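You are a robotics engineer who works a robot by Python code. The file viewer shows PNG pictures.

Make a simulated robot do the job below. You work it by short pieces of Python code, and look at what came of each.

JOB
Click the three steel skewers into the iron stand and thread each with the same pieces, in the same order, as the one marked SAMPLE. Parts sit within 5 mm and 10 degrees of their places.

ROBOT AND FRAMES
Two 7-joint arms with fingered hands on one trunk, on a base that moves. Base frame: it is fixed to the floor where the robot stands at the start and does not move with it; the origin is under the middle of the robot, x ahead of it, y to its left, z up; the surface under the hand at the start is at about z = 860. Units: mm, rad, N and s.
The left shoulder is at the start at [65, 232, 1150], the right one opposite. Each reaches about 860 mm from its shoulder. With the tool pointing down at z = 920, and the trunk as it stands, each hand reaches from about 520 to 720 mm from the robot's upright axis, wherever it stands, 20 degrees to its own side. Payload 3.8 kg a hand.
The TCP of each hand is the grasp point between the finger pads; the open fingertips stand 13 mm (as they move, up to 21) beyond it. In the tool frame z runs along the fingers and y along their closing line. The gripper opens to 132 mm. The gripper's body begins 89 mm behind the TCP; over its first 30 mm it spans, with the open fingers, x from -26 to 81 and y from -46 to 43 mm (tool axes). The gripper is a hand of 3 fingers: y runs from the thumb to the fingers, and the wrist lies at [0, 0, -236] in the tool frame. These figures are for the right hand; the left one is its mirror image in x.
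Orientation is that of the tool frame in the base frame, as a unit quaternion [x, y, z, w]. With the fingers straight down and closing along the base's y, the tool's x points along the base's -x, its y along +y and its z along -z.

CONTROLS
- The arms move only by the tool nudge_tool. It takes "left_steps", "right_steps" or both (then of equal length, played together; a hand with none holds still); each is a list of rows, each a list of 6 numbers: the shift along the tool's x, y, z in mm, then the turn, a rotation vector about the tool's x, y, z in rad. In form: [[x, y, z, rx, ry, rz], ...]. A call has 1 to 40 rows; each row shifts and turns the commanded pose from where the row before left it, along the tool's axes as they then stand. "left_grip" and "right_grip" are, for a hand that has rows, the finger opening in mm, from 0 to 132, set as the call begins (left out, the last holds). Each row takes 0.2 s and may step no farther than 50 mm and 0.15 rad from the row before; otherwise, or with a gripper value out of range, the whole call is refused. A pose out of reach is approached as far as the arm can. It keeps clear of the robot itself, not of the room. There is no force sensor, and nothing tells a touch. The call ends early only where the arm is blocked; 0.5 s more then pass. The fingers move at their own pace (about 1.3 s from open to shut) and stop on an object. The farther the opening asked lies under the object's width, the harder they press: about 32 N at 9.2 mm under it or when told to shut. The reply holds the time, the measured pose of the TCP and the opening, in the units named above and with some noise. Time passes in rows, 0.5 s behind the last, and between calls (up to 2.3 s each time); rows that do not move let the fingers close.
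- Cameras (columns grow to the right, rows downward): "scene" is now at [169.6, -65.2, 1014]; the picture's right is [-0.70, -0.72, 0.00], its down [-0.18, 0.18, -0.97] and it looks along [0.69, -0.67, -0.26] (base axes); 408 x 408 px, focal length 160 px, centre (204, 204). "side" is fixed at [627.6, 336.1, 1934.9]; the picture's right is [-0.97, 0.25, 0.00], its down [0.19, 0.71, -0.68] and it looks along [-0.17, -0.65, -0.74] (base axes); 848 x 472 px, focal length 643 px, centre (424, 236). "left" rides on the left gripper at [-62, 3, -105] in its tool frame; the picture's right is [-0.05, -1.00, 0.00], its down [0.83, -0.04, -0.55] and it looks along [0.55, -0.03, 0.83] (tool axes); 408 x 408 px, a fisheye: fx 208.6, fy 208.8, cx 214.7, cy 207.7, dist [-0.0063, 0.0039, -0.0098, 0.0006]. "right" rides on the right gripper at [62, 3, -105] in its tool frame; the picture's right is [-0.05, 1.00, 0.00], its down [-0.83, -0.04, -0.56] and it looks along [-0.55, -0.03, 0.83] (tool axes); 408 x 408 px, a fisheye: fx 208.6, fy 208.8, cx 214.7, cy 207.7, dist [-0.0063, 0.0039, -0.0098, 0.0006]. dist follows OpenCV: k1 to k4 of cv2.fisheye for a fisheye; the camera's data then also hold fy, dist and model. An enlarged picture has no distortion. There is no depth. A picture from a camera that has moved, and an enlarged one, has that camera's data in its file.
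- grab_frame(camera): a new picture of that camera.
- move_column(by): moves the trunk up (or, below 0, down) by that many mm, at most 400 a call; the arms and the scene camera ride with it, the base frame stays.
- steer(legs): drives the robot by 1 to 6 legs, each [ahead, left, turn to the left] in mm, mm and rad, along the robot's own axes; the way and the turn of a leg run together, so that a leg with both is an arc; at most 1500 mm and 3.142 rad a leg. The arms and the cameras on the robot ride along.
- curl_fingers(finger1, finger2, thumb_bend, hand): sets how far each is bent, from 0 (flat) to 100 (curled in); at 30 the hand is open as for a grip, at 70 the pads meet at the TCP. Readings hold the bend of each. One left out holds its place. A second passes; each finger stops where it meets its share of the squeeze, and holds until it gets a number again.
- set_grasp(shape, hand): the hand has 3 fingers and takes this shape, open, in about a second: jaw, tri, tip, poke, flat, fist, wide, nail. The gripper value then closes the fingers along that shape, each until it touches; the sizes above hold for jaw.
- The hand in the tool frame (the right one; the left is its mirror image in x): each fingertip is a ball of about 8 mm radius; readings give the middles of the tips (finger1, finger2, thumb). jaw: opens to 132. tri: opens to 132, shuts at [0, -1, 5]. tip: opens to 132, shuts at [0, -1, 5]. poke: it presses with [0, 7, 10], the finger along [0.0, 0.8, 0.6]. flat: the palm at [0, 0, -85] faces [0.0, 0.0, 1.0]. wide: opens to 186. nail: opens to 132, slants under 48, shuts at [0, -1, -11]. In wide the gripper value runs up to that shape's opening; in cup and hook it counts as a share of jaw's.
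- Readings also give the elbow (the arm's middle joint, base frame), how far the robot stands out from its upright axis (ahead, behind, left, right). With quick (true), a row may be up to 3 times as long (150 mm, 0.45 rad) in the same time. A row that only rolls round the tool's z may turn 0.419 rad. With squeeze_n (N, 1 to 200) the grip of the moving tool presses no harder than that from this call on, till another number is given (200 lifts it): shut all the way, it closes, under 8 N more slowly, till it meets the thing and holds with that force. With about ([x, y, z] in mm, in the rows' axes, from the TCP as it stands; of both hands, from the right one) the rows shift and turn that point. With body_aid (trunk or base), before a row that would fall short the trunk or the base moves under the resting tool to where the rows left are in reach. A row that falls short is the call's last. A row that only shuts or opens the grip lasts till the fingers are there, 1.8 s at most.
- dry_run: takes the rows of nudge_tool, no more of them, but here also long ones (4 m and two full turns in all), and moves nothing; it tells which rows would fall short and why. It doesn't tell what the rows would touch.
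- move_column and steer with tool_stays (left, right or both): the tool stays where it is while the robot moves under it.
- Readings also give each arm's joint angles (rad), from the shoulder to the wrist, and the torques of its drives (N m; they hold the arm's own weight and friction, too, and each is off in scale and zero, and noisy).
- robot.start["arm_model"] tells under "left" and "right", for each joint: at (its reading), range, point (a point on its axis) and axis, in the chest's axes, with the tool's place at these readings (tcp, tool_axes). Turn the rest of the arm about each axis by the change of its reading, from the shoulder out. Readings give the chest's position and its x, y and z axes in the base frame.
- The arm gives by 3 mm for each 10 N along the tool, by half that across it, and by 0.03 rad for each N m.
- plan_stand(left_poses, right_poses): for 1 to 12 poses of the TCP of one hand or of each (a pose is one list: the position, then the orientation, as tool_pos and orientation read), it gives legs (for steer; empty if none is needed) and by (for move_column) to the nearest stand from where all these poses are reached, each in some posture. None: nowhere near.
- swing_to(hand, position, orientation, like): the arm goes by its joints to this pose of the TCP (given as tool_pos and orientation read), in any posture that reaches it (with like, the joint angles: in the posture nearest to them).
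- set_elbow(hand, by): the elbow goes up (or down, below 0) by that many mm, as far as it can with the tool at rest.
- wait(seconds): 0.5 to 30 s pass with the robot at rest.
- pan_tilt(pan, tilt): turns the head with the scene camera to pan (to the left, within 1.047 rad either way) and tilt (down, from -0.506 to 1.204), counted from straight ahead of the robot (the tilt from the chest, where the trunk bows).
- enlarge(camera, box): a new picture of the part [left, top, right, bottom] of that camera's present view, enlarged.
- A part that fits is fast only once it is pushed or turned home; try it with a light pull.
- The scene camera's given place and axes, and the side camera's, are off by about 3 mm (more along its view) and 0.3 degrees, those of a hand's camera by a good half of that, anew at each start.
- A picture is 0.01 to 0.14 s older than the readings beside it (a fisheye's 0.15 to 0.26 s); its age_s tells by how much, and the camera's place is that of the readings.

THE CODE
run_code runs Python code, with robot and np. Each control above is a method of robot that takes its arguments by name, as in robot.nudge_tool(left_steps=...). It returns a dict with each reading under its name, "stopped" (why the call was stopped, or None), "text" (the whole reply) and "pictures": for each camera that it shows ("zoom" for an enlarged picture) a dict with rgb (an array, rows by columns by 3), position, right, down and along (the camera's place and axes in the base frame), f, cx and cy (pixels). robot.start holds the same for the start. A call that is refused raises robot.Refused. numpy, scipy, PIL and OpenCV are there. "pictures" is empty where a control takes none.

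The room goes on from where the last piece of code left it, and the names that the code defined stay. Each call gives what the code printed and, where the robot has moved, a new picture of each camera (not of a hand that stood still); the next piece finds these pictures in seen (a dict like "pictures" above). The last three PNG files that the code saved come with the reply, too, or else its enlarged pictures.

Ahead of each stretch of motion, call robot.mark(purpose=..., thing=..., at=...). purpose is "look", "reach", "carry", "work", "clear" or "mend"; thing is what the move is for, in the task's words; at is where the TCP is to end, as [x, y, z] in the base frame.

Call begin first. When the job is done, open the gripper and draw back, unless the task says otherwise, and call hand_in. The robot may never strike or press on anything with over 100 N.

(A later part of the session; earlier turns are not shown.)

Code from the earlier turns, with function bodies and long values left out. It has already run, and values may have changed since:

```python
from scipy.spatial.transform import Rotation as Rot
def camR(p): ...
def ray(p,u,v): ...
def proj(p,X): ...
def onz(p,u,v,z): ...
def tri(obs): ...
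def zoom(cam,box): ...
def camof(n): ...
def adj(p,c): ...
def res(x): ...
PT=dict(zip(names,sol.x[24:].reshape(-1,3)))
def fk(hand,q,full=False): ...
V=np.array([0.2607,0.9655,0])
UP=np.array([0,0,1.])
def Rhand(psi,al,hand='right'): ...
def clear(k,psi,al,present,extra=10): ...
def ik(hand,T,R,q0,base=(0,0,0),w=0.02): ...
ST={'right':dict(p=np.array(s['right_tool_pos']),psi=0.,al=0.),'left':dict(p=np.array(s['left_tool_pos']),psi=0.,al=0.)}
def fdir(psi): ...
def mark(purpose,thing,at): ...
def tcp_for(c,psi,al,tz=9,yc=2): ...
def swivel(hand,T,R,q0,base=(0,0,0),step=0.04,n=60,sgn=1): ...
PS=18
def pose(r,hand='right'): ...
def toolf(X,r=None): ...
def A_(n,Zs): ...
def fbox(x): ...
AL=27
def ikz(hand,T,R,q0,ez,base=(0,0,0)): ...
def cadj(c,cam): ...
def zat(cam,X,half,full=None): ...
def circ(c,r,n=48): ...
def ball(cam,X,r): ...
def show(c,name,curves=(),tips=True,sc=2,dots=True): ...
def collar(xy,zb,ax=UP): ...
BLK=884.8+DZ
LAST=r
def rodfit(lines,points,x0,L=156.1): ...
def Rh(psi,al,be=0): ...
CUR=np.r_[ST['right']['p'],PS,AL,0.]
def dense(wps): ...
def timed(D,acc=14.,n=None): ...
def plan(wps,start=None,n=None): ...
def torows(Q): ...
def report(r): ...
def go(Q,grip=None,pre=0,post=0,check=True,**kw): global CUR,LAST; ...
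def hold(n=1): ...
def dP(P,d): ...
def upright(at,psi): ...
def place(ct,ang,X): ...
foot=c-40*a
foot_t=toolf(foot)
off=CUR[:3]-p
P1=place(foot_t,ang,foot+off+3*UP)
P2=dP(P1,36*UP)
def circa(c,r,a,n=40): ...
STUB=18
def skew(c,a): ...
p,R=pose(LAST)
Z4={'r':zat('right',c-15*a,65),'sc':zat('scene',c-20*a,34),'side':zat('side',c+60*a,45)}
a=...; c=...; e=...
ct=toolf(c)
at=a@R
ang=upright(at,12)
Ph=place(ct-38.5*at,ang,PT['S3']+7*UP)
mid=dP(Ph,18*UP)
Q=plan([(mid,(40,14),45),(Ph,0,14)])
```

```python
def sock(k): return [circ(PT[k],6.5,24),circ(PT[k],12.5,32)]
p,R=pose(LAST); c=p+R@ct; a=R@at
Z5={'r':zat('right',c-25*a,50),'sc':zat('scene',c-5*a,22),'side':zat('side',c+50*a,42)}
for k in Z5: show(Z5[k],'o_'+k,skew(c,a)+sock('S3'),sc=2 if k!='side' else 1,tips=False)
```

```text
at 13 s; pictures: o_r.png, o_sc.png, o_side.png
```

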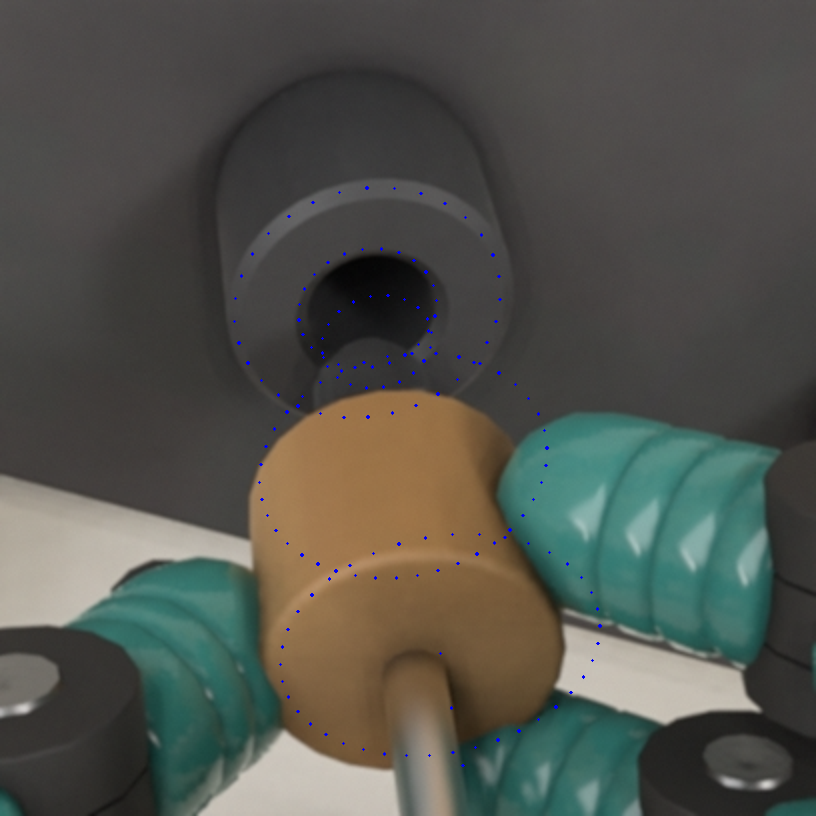

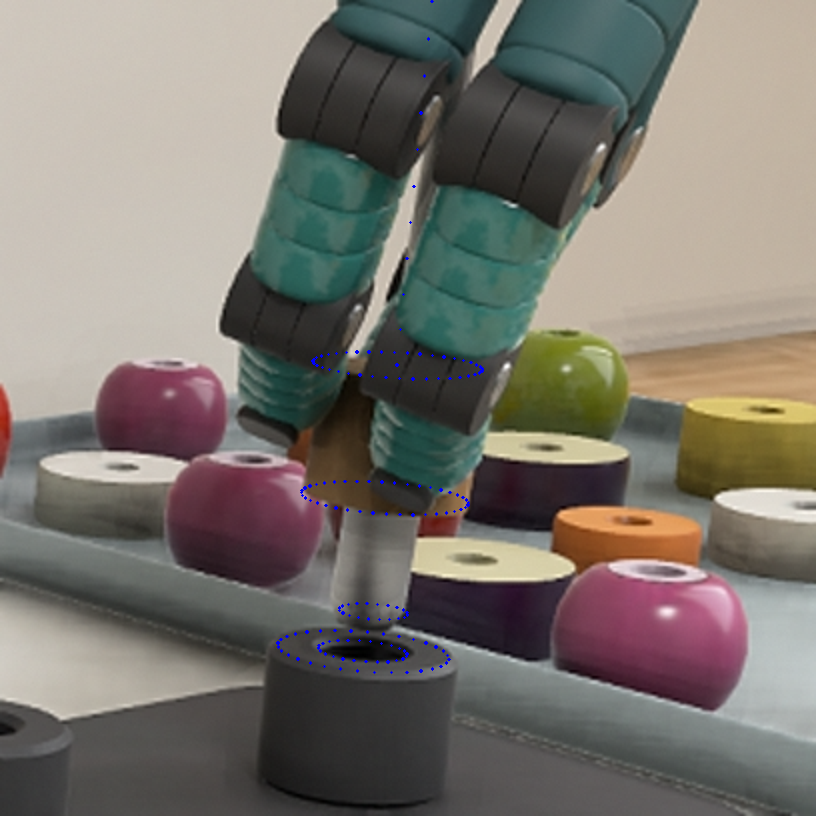

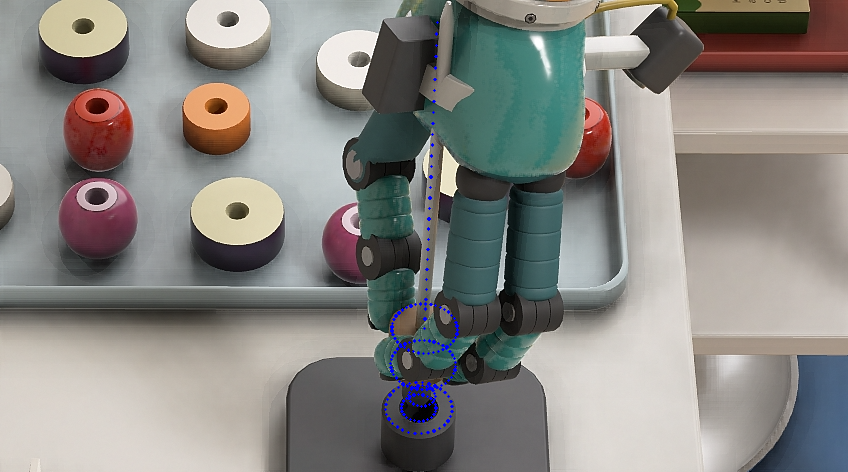

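```python
c,a,e=rodfit([(Z5['r'],432/2,810/2),(Z5['r'],371/2,395/2),(Z5['sc'],377/2,520/2),(Z5['sc'],421/2,210/2),(Z5['side'],432,200),(Z5['side'],445,20),(Z5['side'],418,390)],[(Z5['r'],415/2,672/2,0),(Z5['sc'],369/2,622/2,-38.5)],c)
print(c,a,'tilt',np.degrees(np.arccos(a[2])),e); print('stub',c-38.5*a)
Sx,e=tri([(Z5['r'],372/2,311/2),(Z5['sc'],364/2,653/2),(Z5['side'],418,409)]); print('socket',Sx,e,PT['S3'])
print(toolf(c),a@R)
```

```text
[ 363.23 -498.08  937.71] [-0.03 -0.02  1.  ] tilt 2.1512238464302667 [-0.59  0.08  0.13  0.   -0.26 -0.17 -0.26 -1.15 -0.2  -1.3   0.77  0.01  1.28]
stub [ 364.4  -497.23  899.23]
socket [ 363.81 -495.96  893.28] [0.24 0.41 0.32] [ 363.78 -496.21  893.5 ]
[ 1.21  7.64 -3.75] [-0.26  0.06 -0.96]
at 13 s; pictures: none, as the robot has not moved
```

```python
ct=toolf(c); at=a@R; off=CUR[:3]-p
ang=upright(at,12); print(ang,off)
P1=place(ct-38.5*at,ang,Sx+off+3*UP); P2=dP(P1,-11*UP)
Q=plan([(P1,0,6),(P2,0,5)]); print(Q)
mark('work','first steel skewer into the iron stand',P2[:3]-10*UP)
r=go(Q)
```

```text
[12.   15.29  3.57] [ 0.95 -0.    0.46]
[[ 367.95 -504.8   934.36   12.     17.37    4.6 ]
 [ 368.12 -504.05  933.3    12.     16.6     4.22]
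 [ 368.31 -503.22  932.1    12.     15.74    3.79]
 [ 368.41 -502.78  929.24   12.     15.29    3.57]
 [ 368.41 -502.78  924.63   12.     15.29    3.57]
 [ 368.41 -502.78  920.48   12.     15.29    3.57]]
5 rows t 14.1 stop None pos [368.6, -503.8, 921.5] err [ 0.19 -1.02  1.02] rot [ 0.04 -0.13  0.19] gap 18.9
   q [1.283, 2.21, -1.326, 2.016, -1.114, 0.867, 1.403] elbow [33.0, -529.3, 1268.6] tips [[12.2, 20.5, 3.0], [-11.4, 13.4, 4.0], [0.0, -10.5, 1.8]] tq [3.13, 8.29, 6.01, -2.01, 0.08, -0.32, -0.1]
at 14 s; pictures: scene, right, side
```

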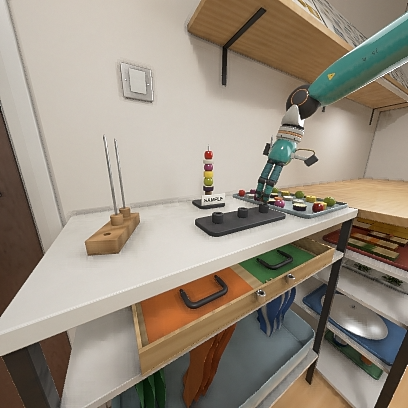

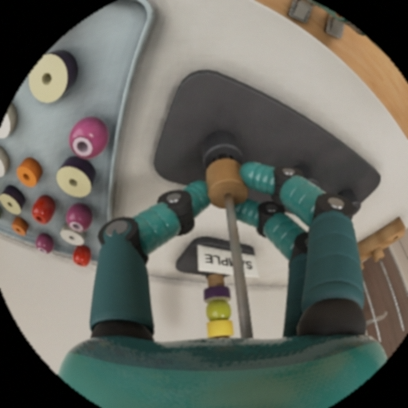

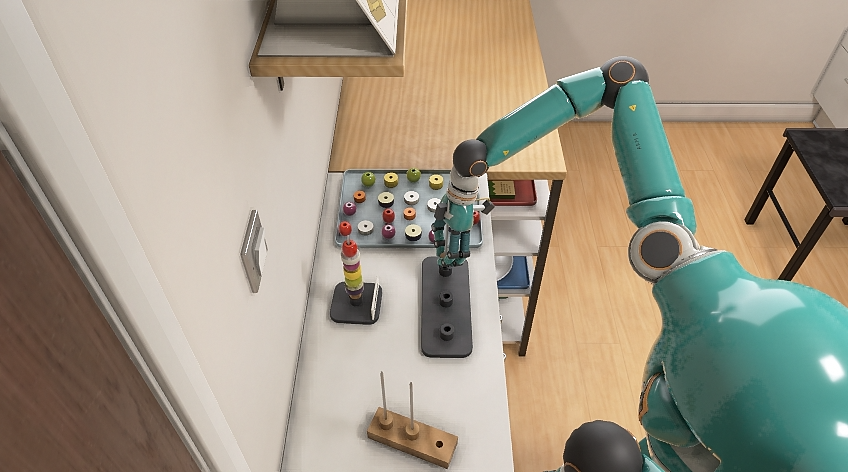

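```python
p,R=pose(LAST); c=p+R@ct; a=R@at
Z5={'r':zat('right',c-25*a,50),'sc':zat('scene',c-15*a,22),'side':zat('side',c+50*a,42)}
for k in Z5: show(Z5[k],'o_'+k,skew(c,a)+sock('S3'),sc=2 if k!='side' else 1,tips=False)
```

```text
at 14 s; pictures: o_r.png, o_sc.png, o_side.png
```

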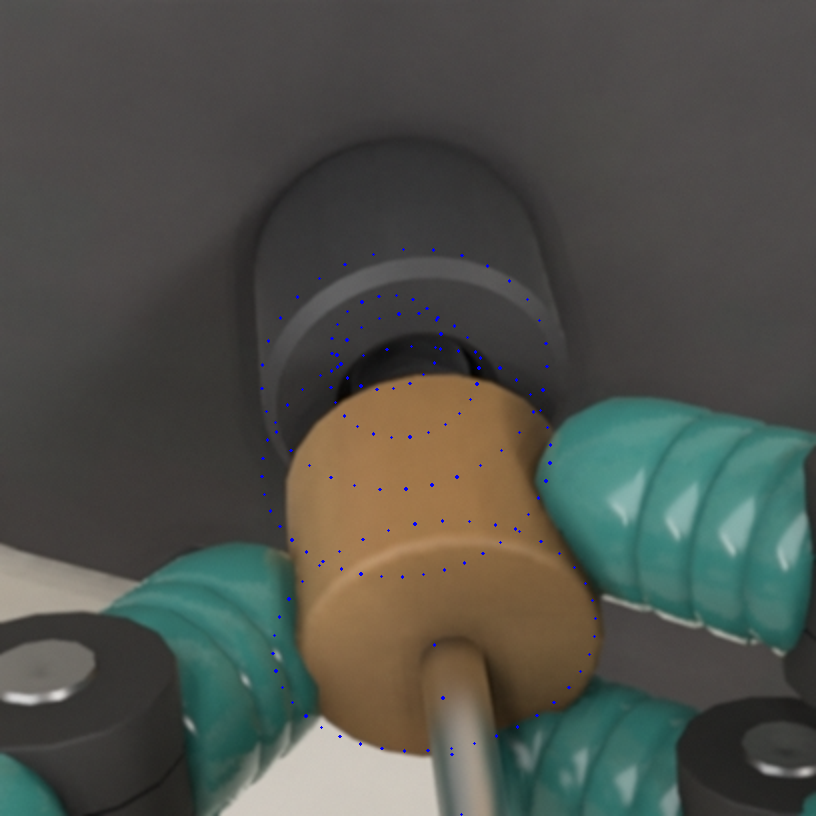

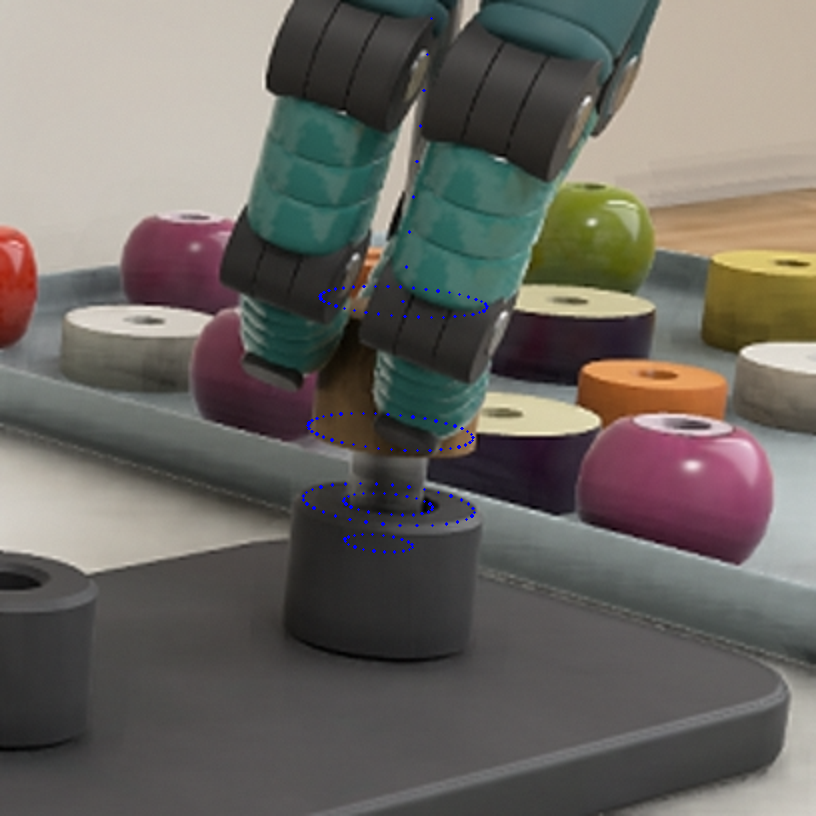

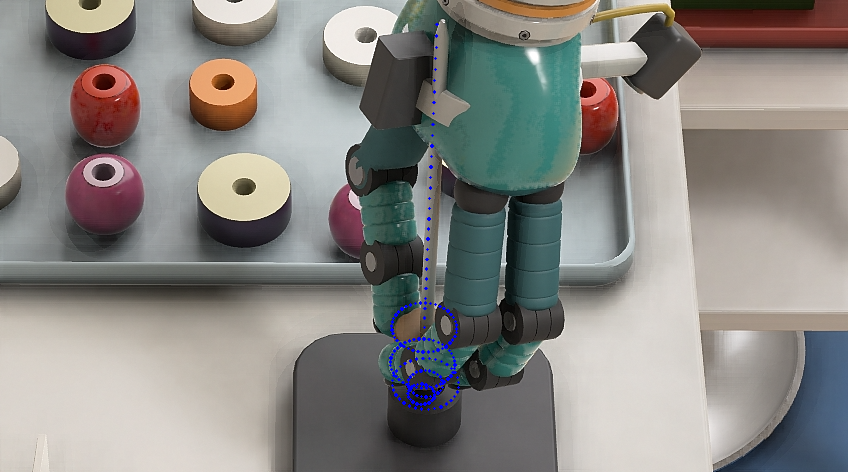

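```python
Pin=CUR.copy()
P2=dP(CUR,-15*UP)
mark('work','first steel skewer into the iron stand',P2[:3])
r=go(plan([(P2,0,4)]),post=1)
```

```text
5 rows t 15.2 stop None pos [369.0, -502.7, 909.9] err [0.59 0.08 4.42] rot [-0.04 -0.36  0.05] gap 18.9
   q [1.265, 2.197, -1.342, 2.019, -1.131, 0.831, 1.408] elbow [41.8, -529.8, 1265.4] tips [[12.2, 20.5, 3.0], [-11.4, 13.4, 4.0], [0.0, -10.5, 1.8]] tq [0.79, 6.33, 3.29, -1.49, -0.12, 0.37, -0.11]
at 15 s; pictures: scene, right, side
```

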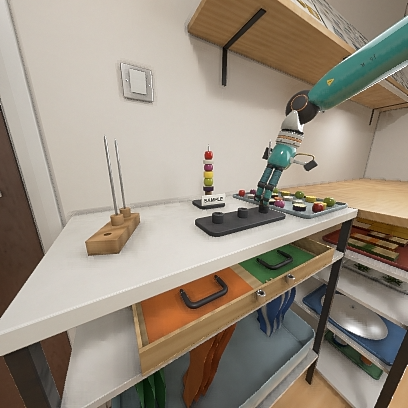

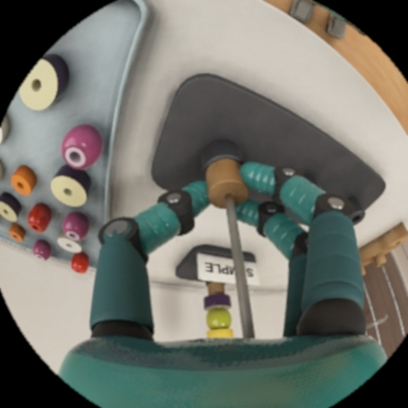

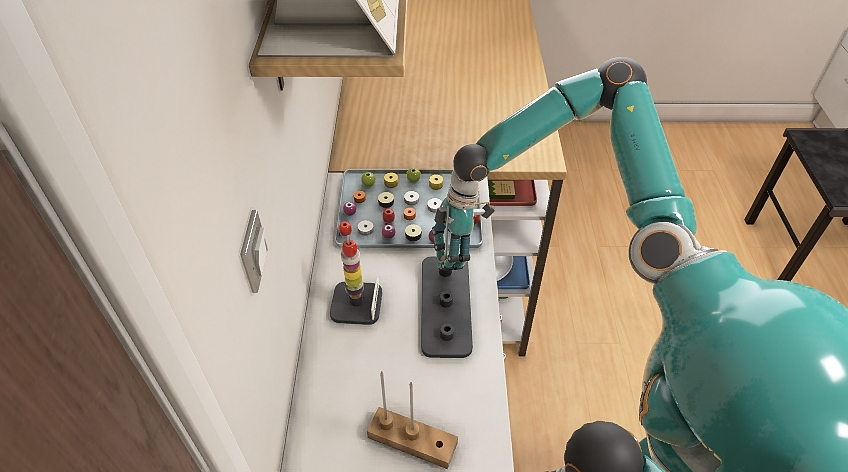

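```python
def seatview(k):
    c=PT[k]+20.5*UP
    Zs={'r':zat('right',c-20*UP,50),'sc':zat('scene',c-15*UP,22),'side':zat('side',c+55*UP,42)}
    for n in Zs: show(Zs[n],'o_'+n,skew(c,UP)[:2]+skew(c,UP)[3:],sc=2 if n!='side' else 1,tips=False)
    return Zs
Z6=seatview('S3')
```

```text
at 15 s; pictures: o_r.png, o_sc.png, o_side.png
```

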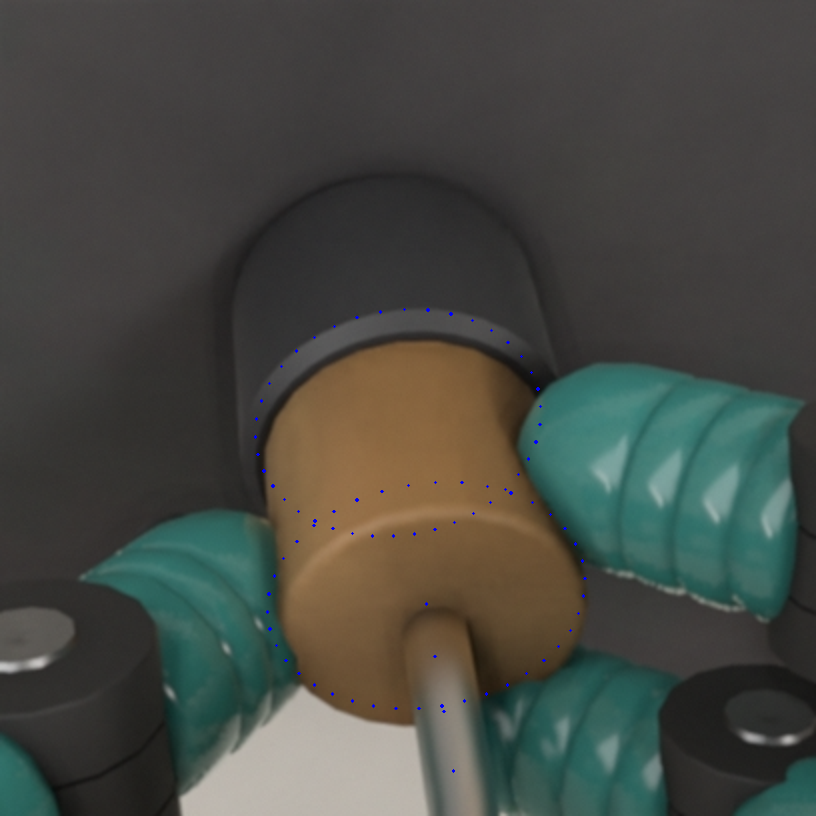

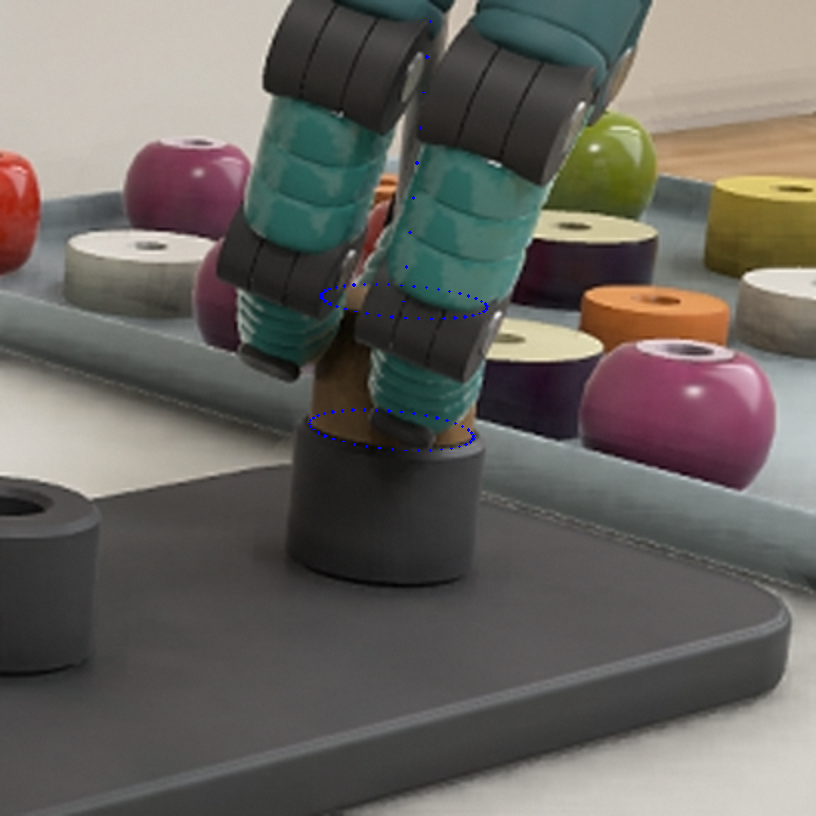

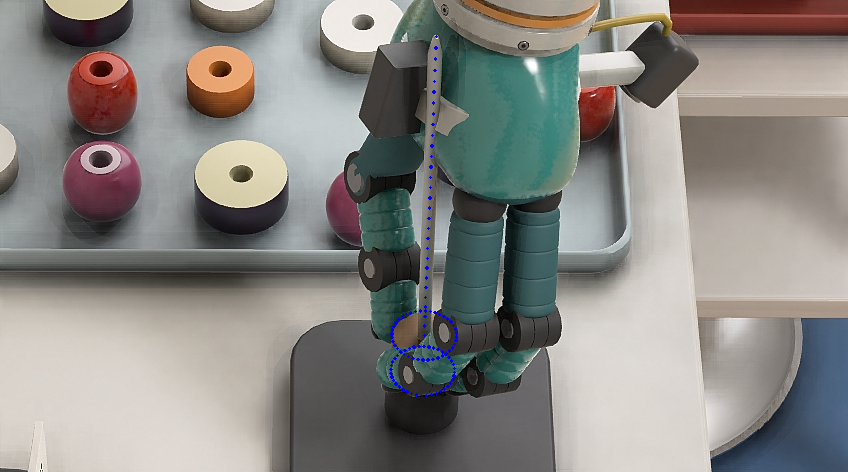

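```python
P2=dP(CUR,7.2*UP)
mark('work','first steel skewer, light pull',P2[:3])
r=go(plan([(P2,0,4)]),post=1)
seen.update({k:v for k,v in r['pictures'].items()})
for cam in('right','scene','side'): seen[cam]=robot.grab_frame(camera=cam)['pictures'][cam]
Z7=seatview('S3')
```

```text
3 rows t 15.9 stop None pos [367.9, -501.4, 910.0] err [-0.51  1.38 -2.68] rot [ 0.02 -0.    0.18] gap 18.8
   q [1.319, 2.199, -1.374, 2.023, -1.145, 0.857, 1.419] elbow [37.6, -534.0, 1259.0] tips [[12.2, 20.5, 3.0], [-11.4, 13.4, 4.0], [0.0, -10.5, 1.8]] tq [3.65, 8.88, 6.72, -2.17, 0.06, -0.46, -0.09]
at 16 s; pictures: scene, side, o_r.png, o_sc.png, o_side.png
```

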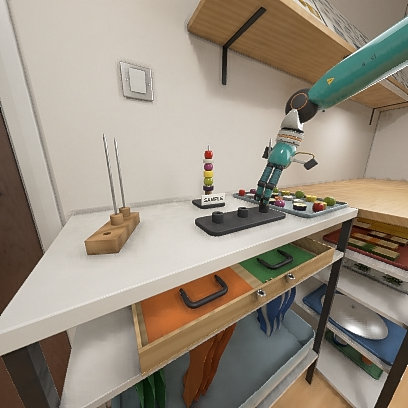

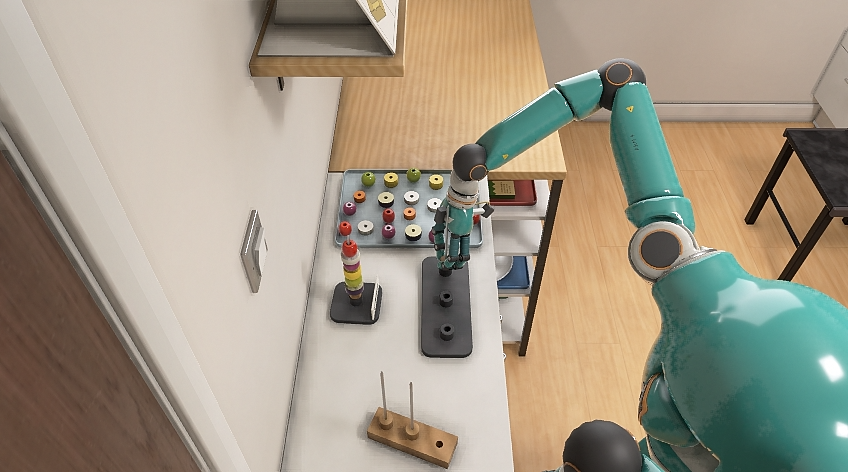

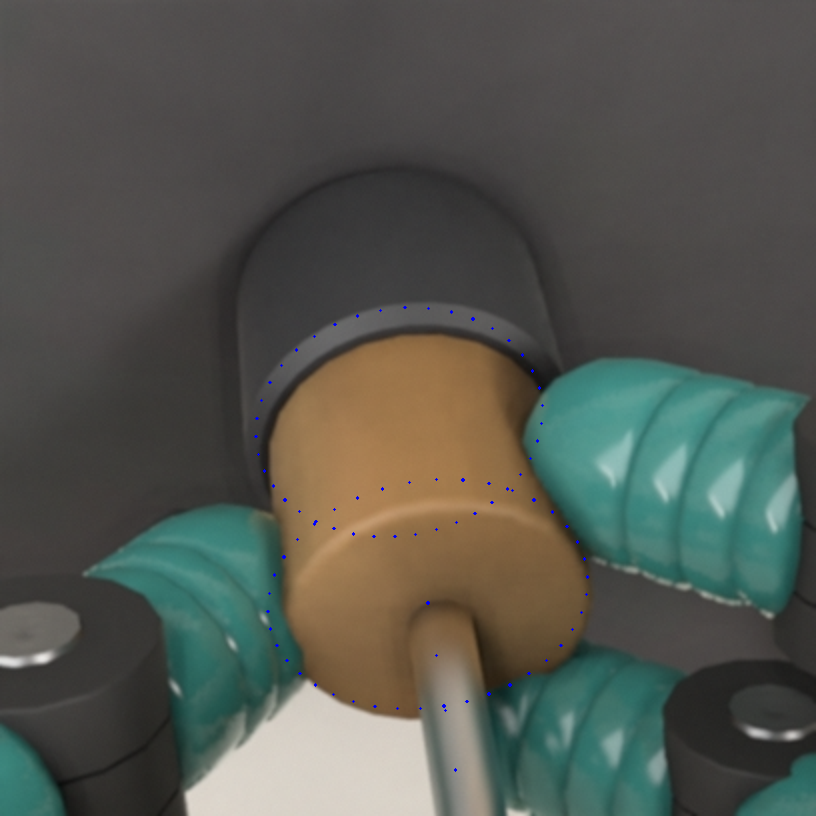

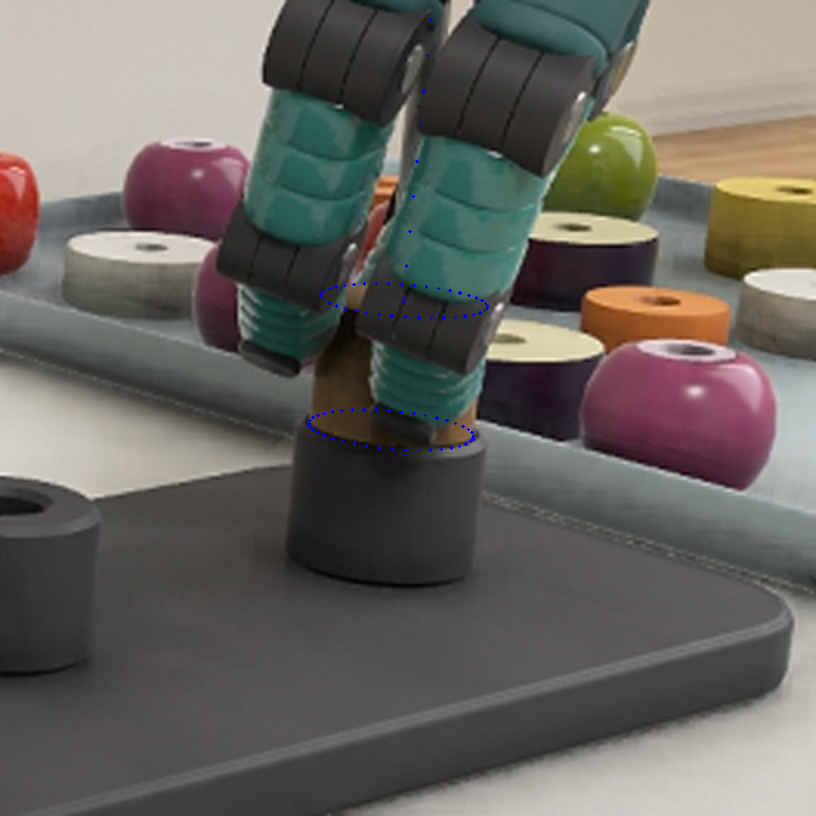

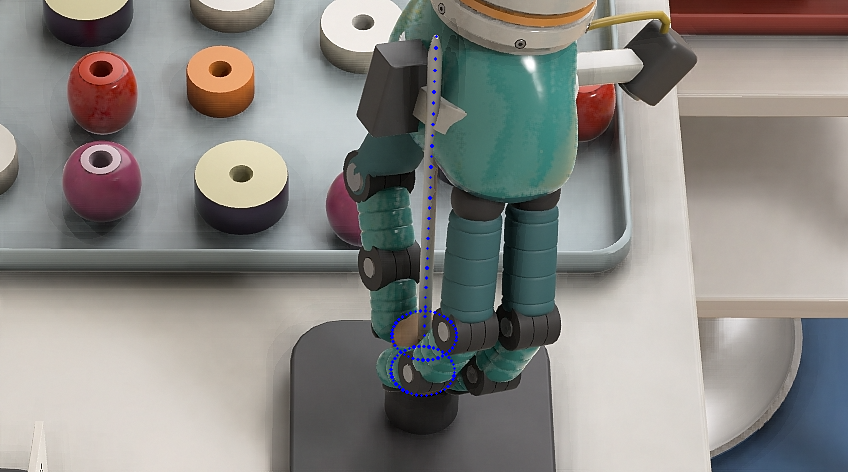

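```python
print(onz(seen['side'],0,0,900)[:0])
Zr=zat('side',PT['baseB']+70*UP,45); Zc=zat('scene',PT['baseB'],34)
for k,d in(('baseB',[-2.9,3.0,0]),('baseC',[-3.0,2.7,0])): PT[k]=PT[k]+d
cv=collar(PT['baseB'],BLK)+collar(PT['baseC'],BLK)
ANG=np.array([18,18,5.])
def skgrasp(k):
    P=place([0,2,2.8],ANG,[*PT[k][:2],0]); P[2]=BLK+16.2; return P
gB=skgrasp('baseB'); preB=dP(gB,-36*fdir(18)+24*UP)
back=dP(CUR,-62*fdir(12)+24*UP)
w2=np.r_[preB[:3]-35*fdir(18)-30*V+10*UP,ANG]
Q=plan([(back,(30,50),25),(w2,30,45),(preB,0,25)]); print(Q.round(0))
show(Zr,'o_side',cv,sc=1,tips=False); show(Zc,'o_sc',cv,tips=False)
print(robot.dry_run(right_steps=torows(Q)+torows(plan([(gB,0,15)],start=preB)))['text'])
```

```text
[]
[[ 368. -503.  913.   12.   15.    4.]
 [ 361. -504.  916.   12.   15.    4.]
 [ 343. -508.  923.   12.   15.    4.]
 [ 321. -506.  933.   12.   15.    4.]
 [ 327. -471.  937.   13.   16.    4.]
 [ 345. -432.  937.   14.   16.    4.]
 [ 362. -393.  937.   14.   16.    4.]
 [ 379. -354.  937.   15.   17.    4.]
 [ 396. -316.  937.   16.   17.    4.]
 [ 413. -277.  937.   17.   17.    5.]
 [ 430. -238.  937.   17.   18.    5.]
 [ 449. -205.  935.   18.   18.    5.]
 [ 467. -184.  932.   18.   18.    5.]
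 [ 481. -171.  928.   18.   18.    5.]
 [ 486. -165.  927.   18.   18.    5.]]
every row is in reach
right fingertips at the last pose, as now bent (base frame): [[504.0, -137.0, 898.0], [528.0, -137.0, 904.0], [524.0, -164.0, 900.0]]
at 16 s; pictures: scene, side, o_side.png, o_sc.png
```

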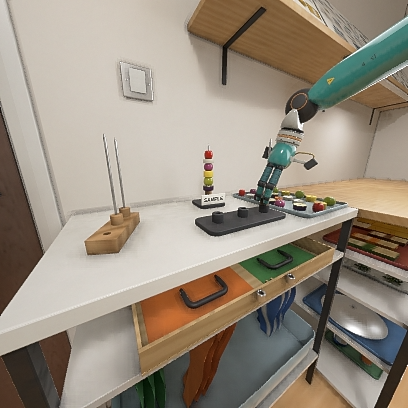

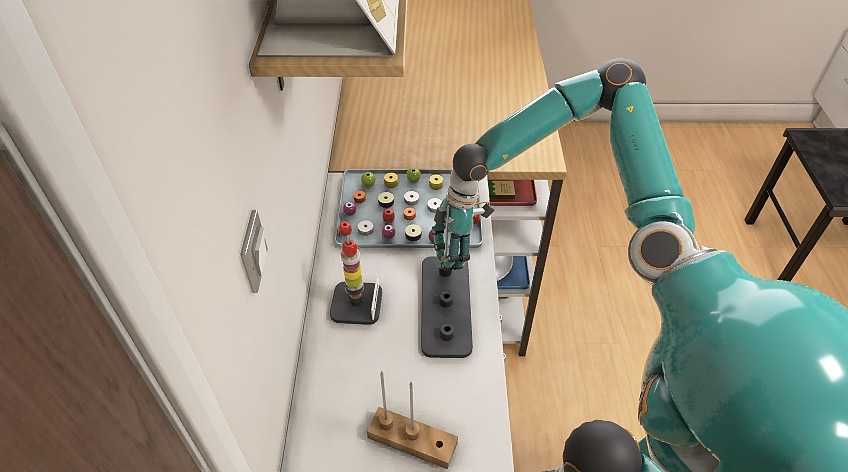

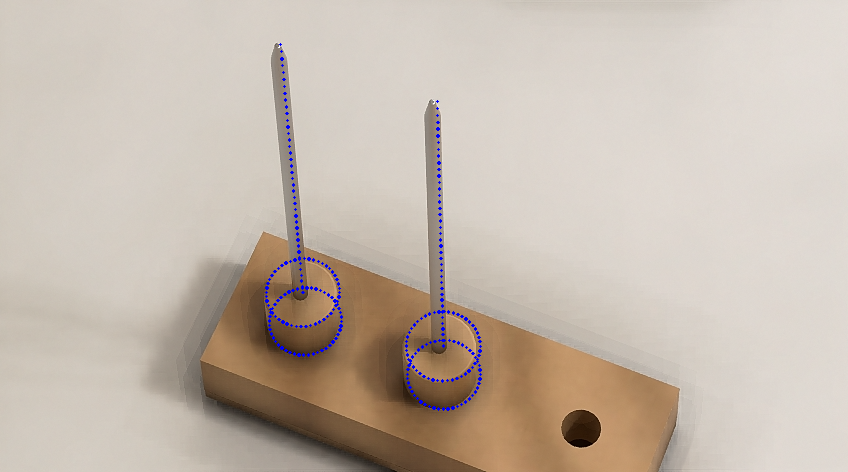

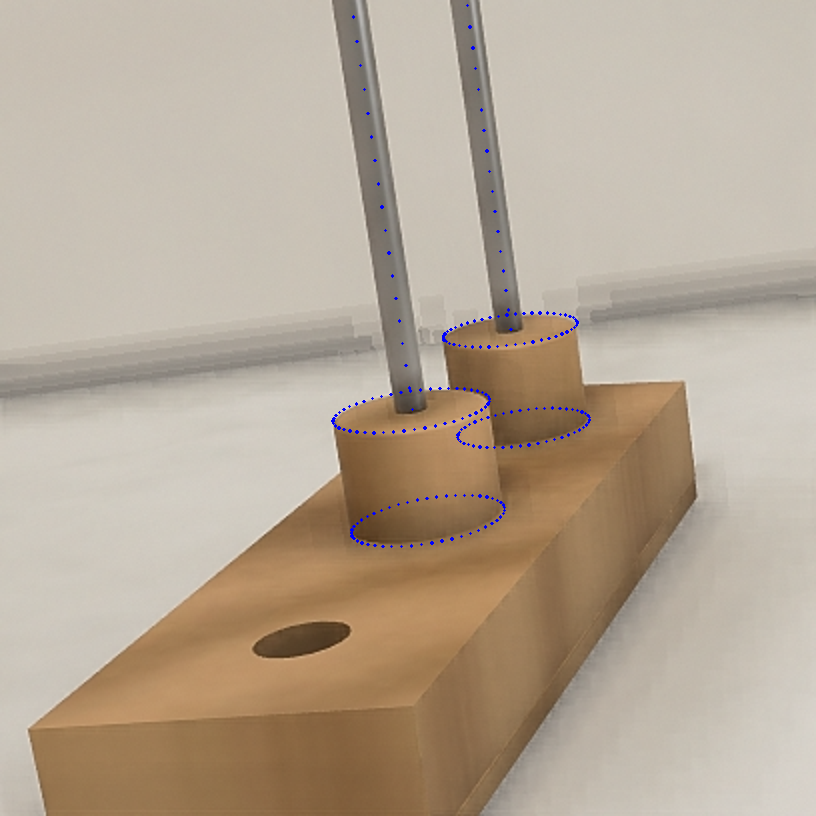

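```python
PT['baseB']=PT['baseB']+[1.3,-0.3,0]; PT['baseC']=PT['baseC']+[0.7,-0.2,0]
def ldir(psi): return fdir(psi+90)
gB=dP(skgrasp('baseB'),[1.0,0.5,0]); preB=dP(gB,-34*fdir(18)+20*UP)
w0=dP(CUR,4*ldir(12)+5*UP-4*fdir(12))
back=dP(CUR,-60*fdir(12)+24*UP+4*ldir(12))
w2=np.r_[preB[:3]-32*fdir(18)-25*V+10*UP,ANG]
Q=plan([(w0,(4,8),8),(back,(30,50),25),(w2,25,45),(preB,15,25),(gB,0,14)])
mark('reach','second steel skewer',gB[:3])
r=go(Q,grip=38,pre=2)
```

```text
18 rows t 20.7 stop None pos [521.6, -154.3, 904.1] err [-0.97 -0.26  1.2 ] rot [-0.26  0.15  0.02] gap 38.5
   q [1.541, 1.164, -1.08, 1.965, -1.772, 1.319, 2.431] elbow [308.3, -453.0, 1124.1] tips [[11.3, 26.7, 4.9], [-12.1, 26.3, 5.6], [-0.1, -26.8, 3.5]] tq [13.36, 4.7, 6.07, -0.03, -0.16, -0.28, -0.09]
at 21 s; pictures: scene, right, side
```

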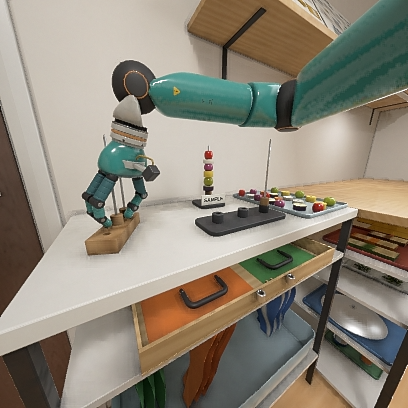

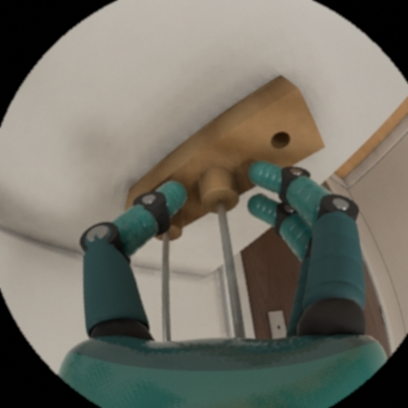

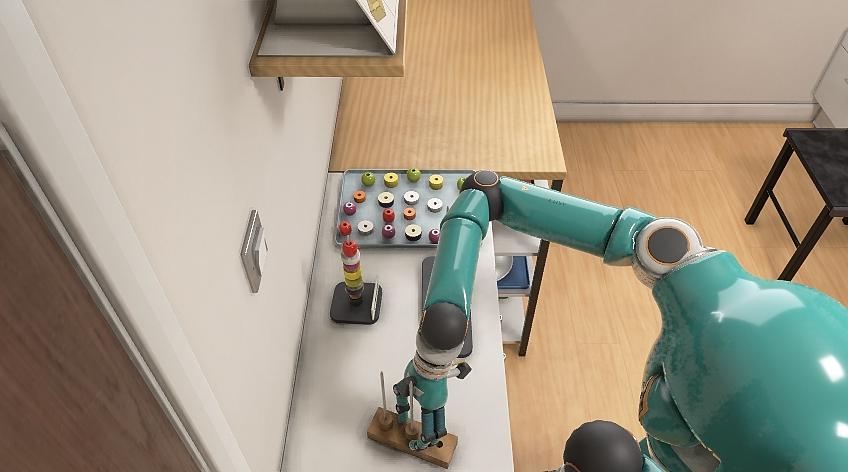

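```python
def rackview(k):
    X=PT[k]; Zs={'r':zat('right',X-10*UP,65),'sc':zat('scene',X-5*UP,30),'side':zat('side',X+60*UP,45)}
    for n in Zs: show(Zs[n],'o_'+n,collar(X,BLK),sc=2 if n!='side' else 1)
    p,R=pose(LAST)
    for t in LAST['right_fingertips']:
        w=p+R@np.array(t); print('tip over block %.1f radial %.1f'%(w[2]-BLK,np.linalg.norm((w-X)[:2])))
    print('collar in tool',toolf([X[0],X[1],BLK+13]))
    return Zs
Z8=rackview('baseB')
```

```text
tip over block 11.5 radial 27.2
tip over block 18.0 radial 27.3
tip over block 11.9 radial 28.4
collar in tool [0.66 1.63 4.57]
at 21 s; pictures: o_r.png, o_sc.png, o_side.png
```

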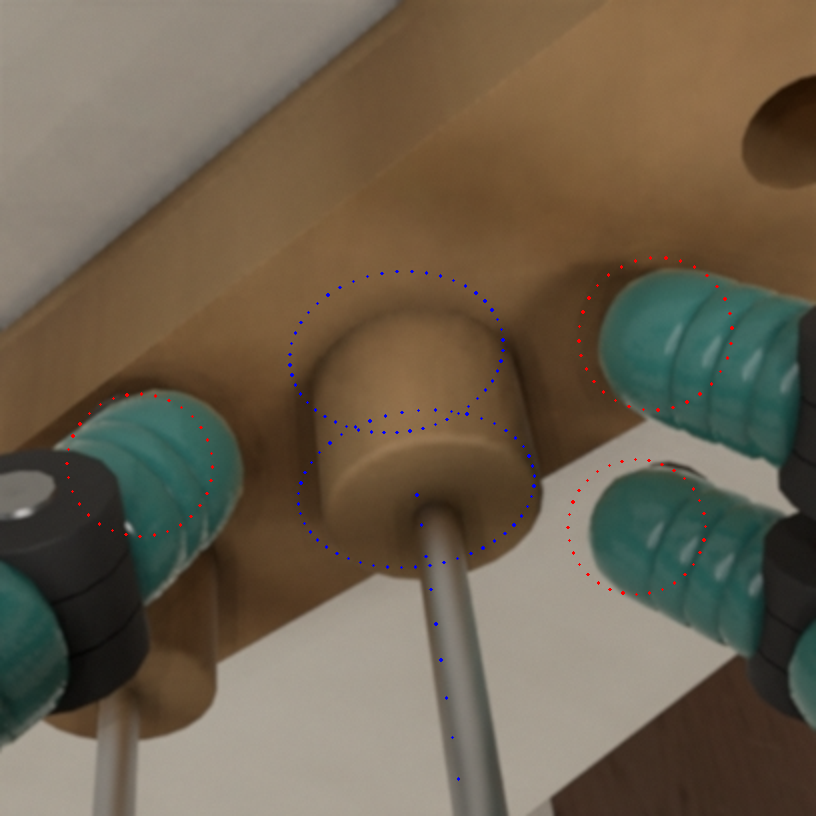

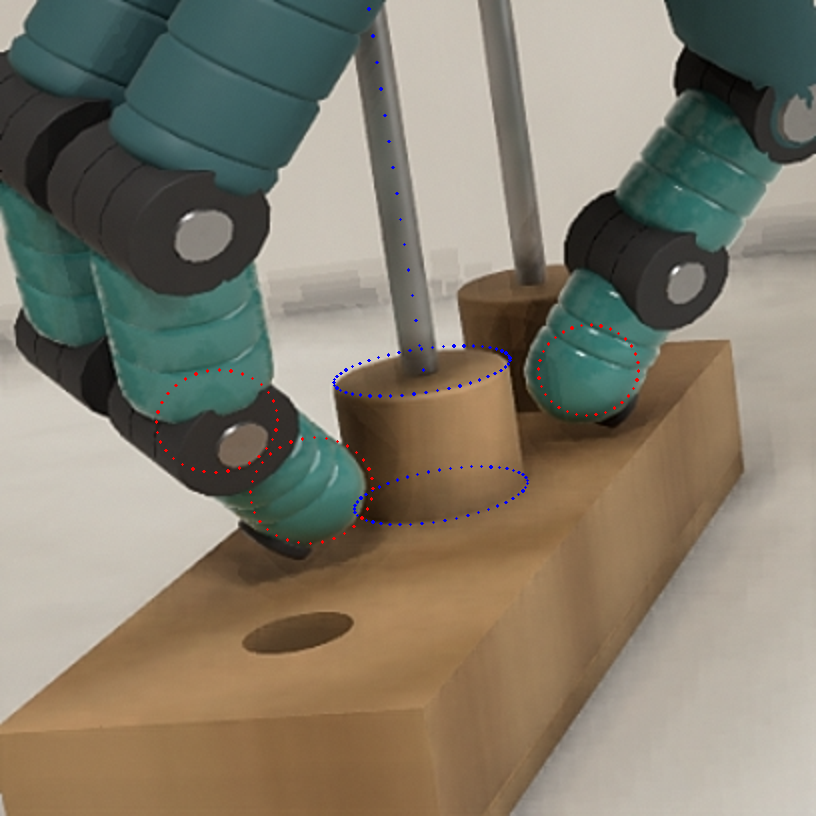

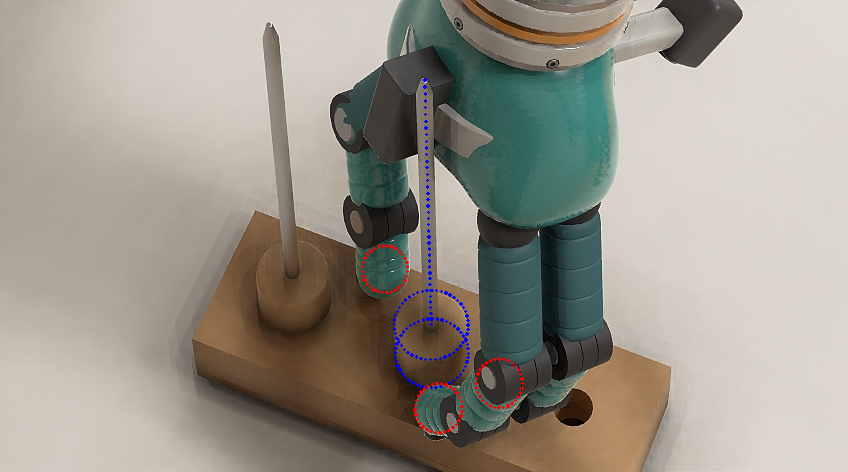

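```python
Q=np.array([CUR,dP(CUR,-1.0*UP+0.5*fdir(18))])
r=go(Q,grip=0,post=1,squeeze_n=25); print(r['right_bend'])
```

```text
2 rows t 21.5 stop None pos [525.0, -154.5, 903.5] err [ 1.95 -0.62  1.6 ] rot [-0.13 -0.06  0.13] gap 25.2
   q [1.541, 1.162, -1.082, 1.963, -1.777, 1.319, 2.433] elbow [310.7, -453.1, 1122.9] tips [[12.5, 20.4, 5.0], [-12.2, 17.6, 4.9], [-0.1, -22.1, 3.7]] tq [11.72, 4.59, 5.83, 0.39, 0.13, -0.22, -0.15]
[63.0, 64.0, 62.0]
at 21 s; pictures: scene, right, side
```

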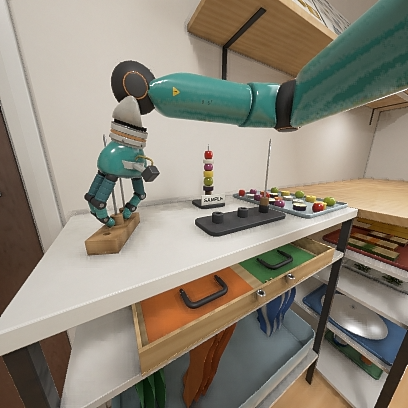

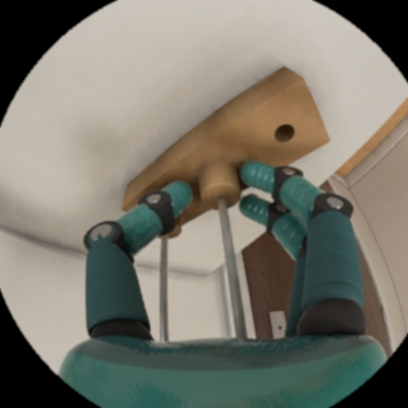

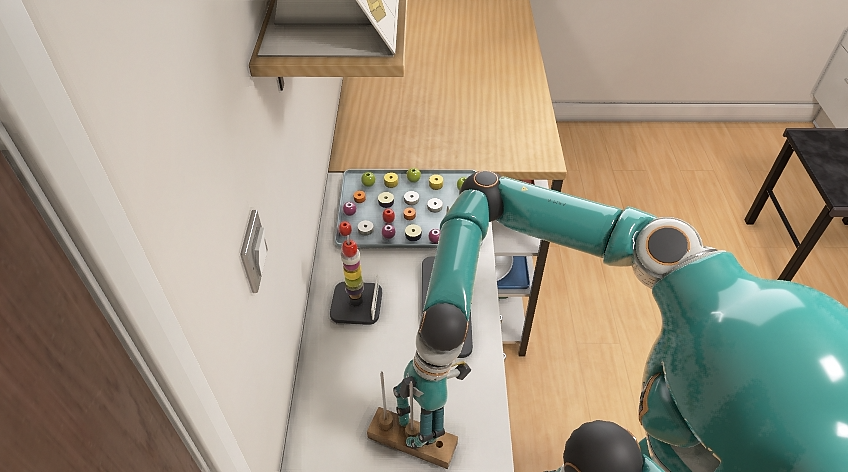

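```python
Z8=rackview('baseB')
```

```text
tip over block 9.9 radial 19.5
tip over block 17.4 radial 21.1
tip over block 11.5 radial 25.2
collar in tool [3.54 2.92 3.12]
at 21 s; pictures: o_r.png, o_sc.png, o_side.png
```

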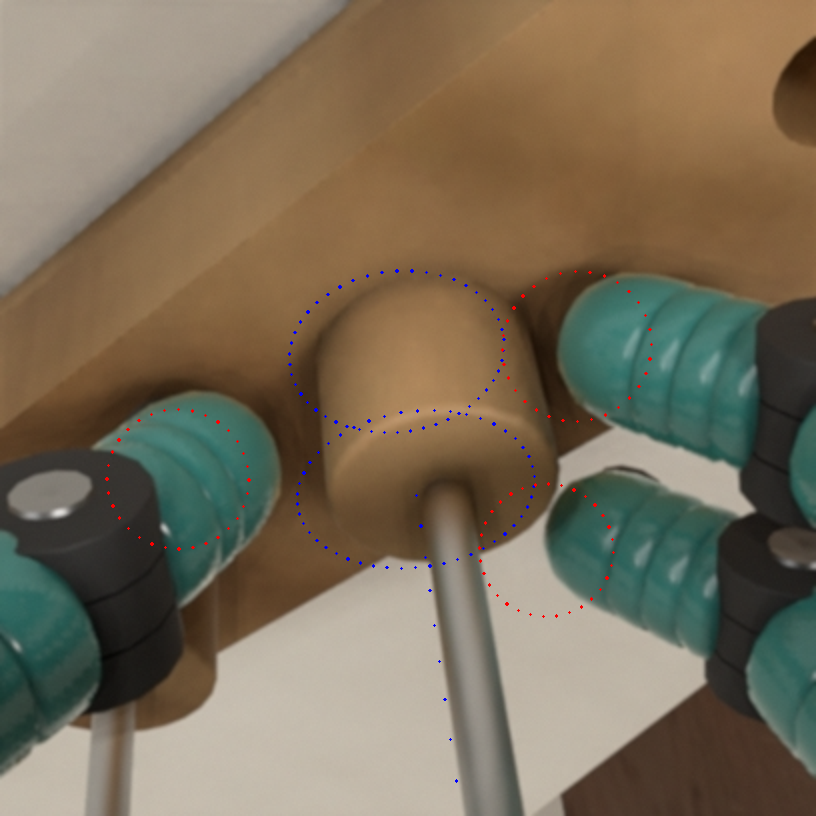

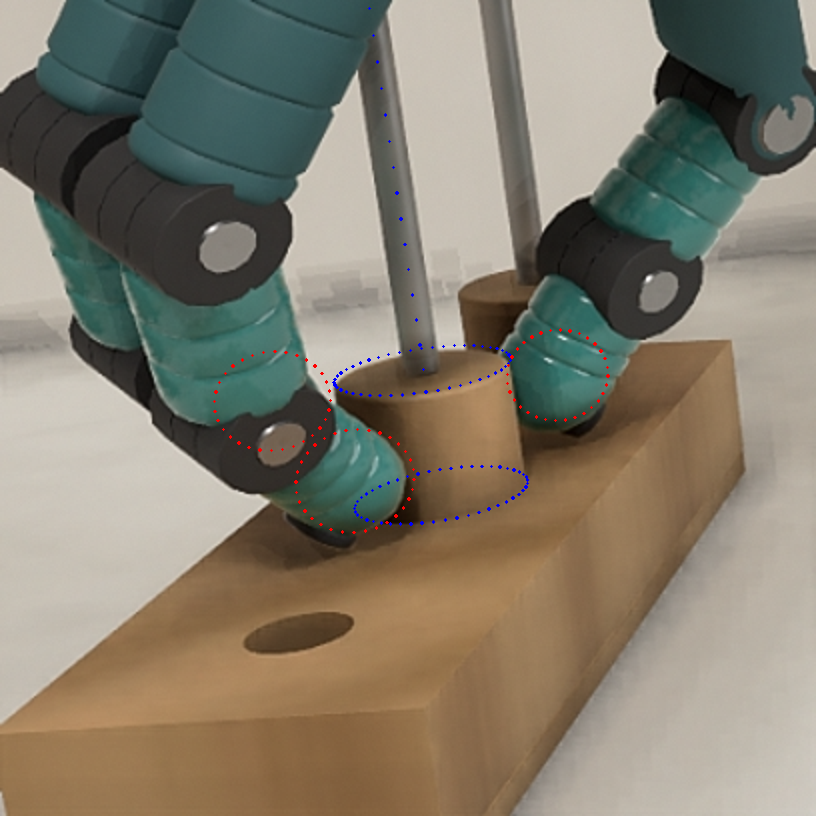

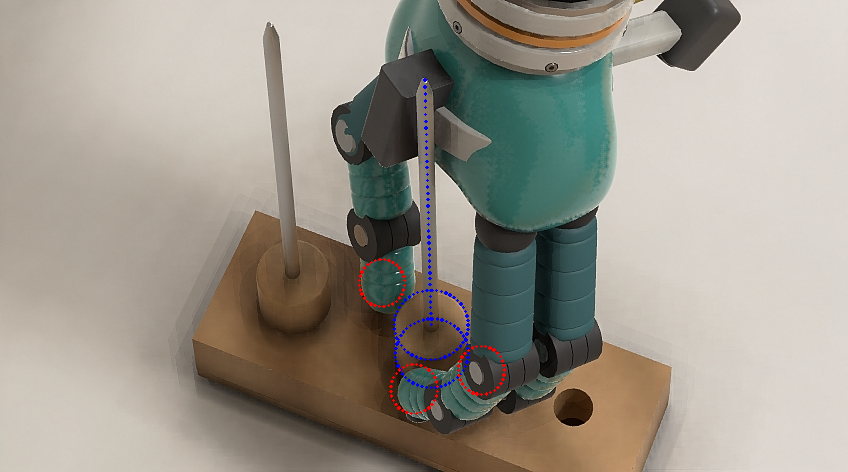

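```python
r=go(hold(),grip=0); print(r['right_bend'])
Z8=rackview('baseB')
```

```text
1 rows t 22.2 stop None pos [521.5, -151.6, 903.9] err [-1.55  2.28  2.  ] rot [ 0.1  -0.05  0.18] gap 17.2
   q [1.541, 1.161, -1.08, 1.963, -1.77, 1.316, 2.431] elbow [310.2, -449.7, 1124.5] tips [[11.8, 17.2, 6.4], [-12.7, 13.3, 5.8], [0.7, -19.6, 3.3]] tq [11.75, 6.35, 5.2, -0.64, -0.31, 0.41, -0.24]
[65.0, 67.0, 63.0]
tip over block 9.0 radial 20.8
tip over block 16.8 radial 19.7
tip over block 12.1 radial 18.6
collar in tool [ 1.26 -0.96  3.94]
at 22 s; pictures: scene, right, side, o_r.png, o_sc.png, o_side.png
```

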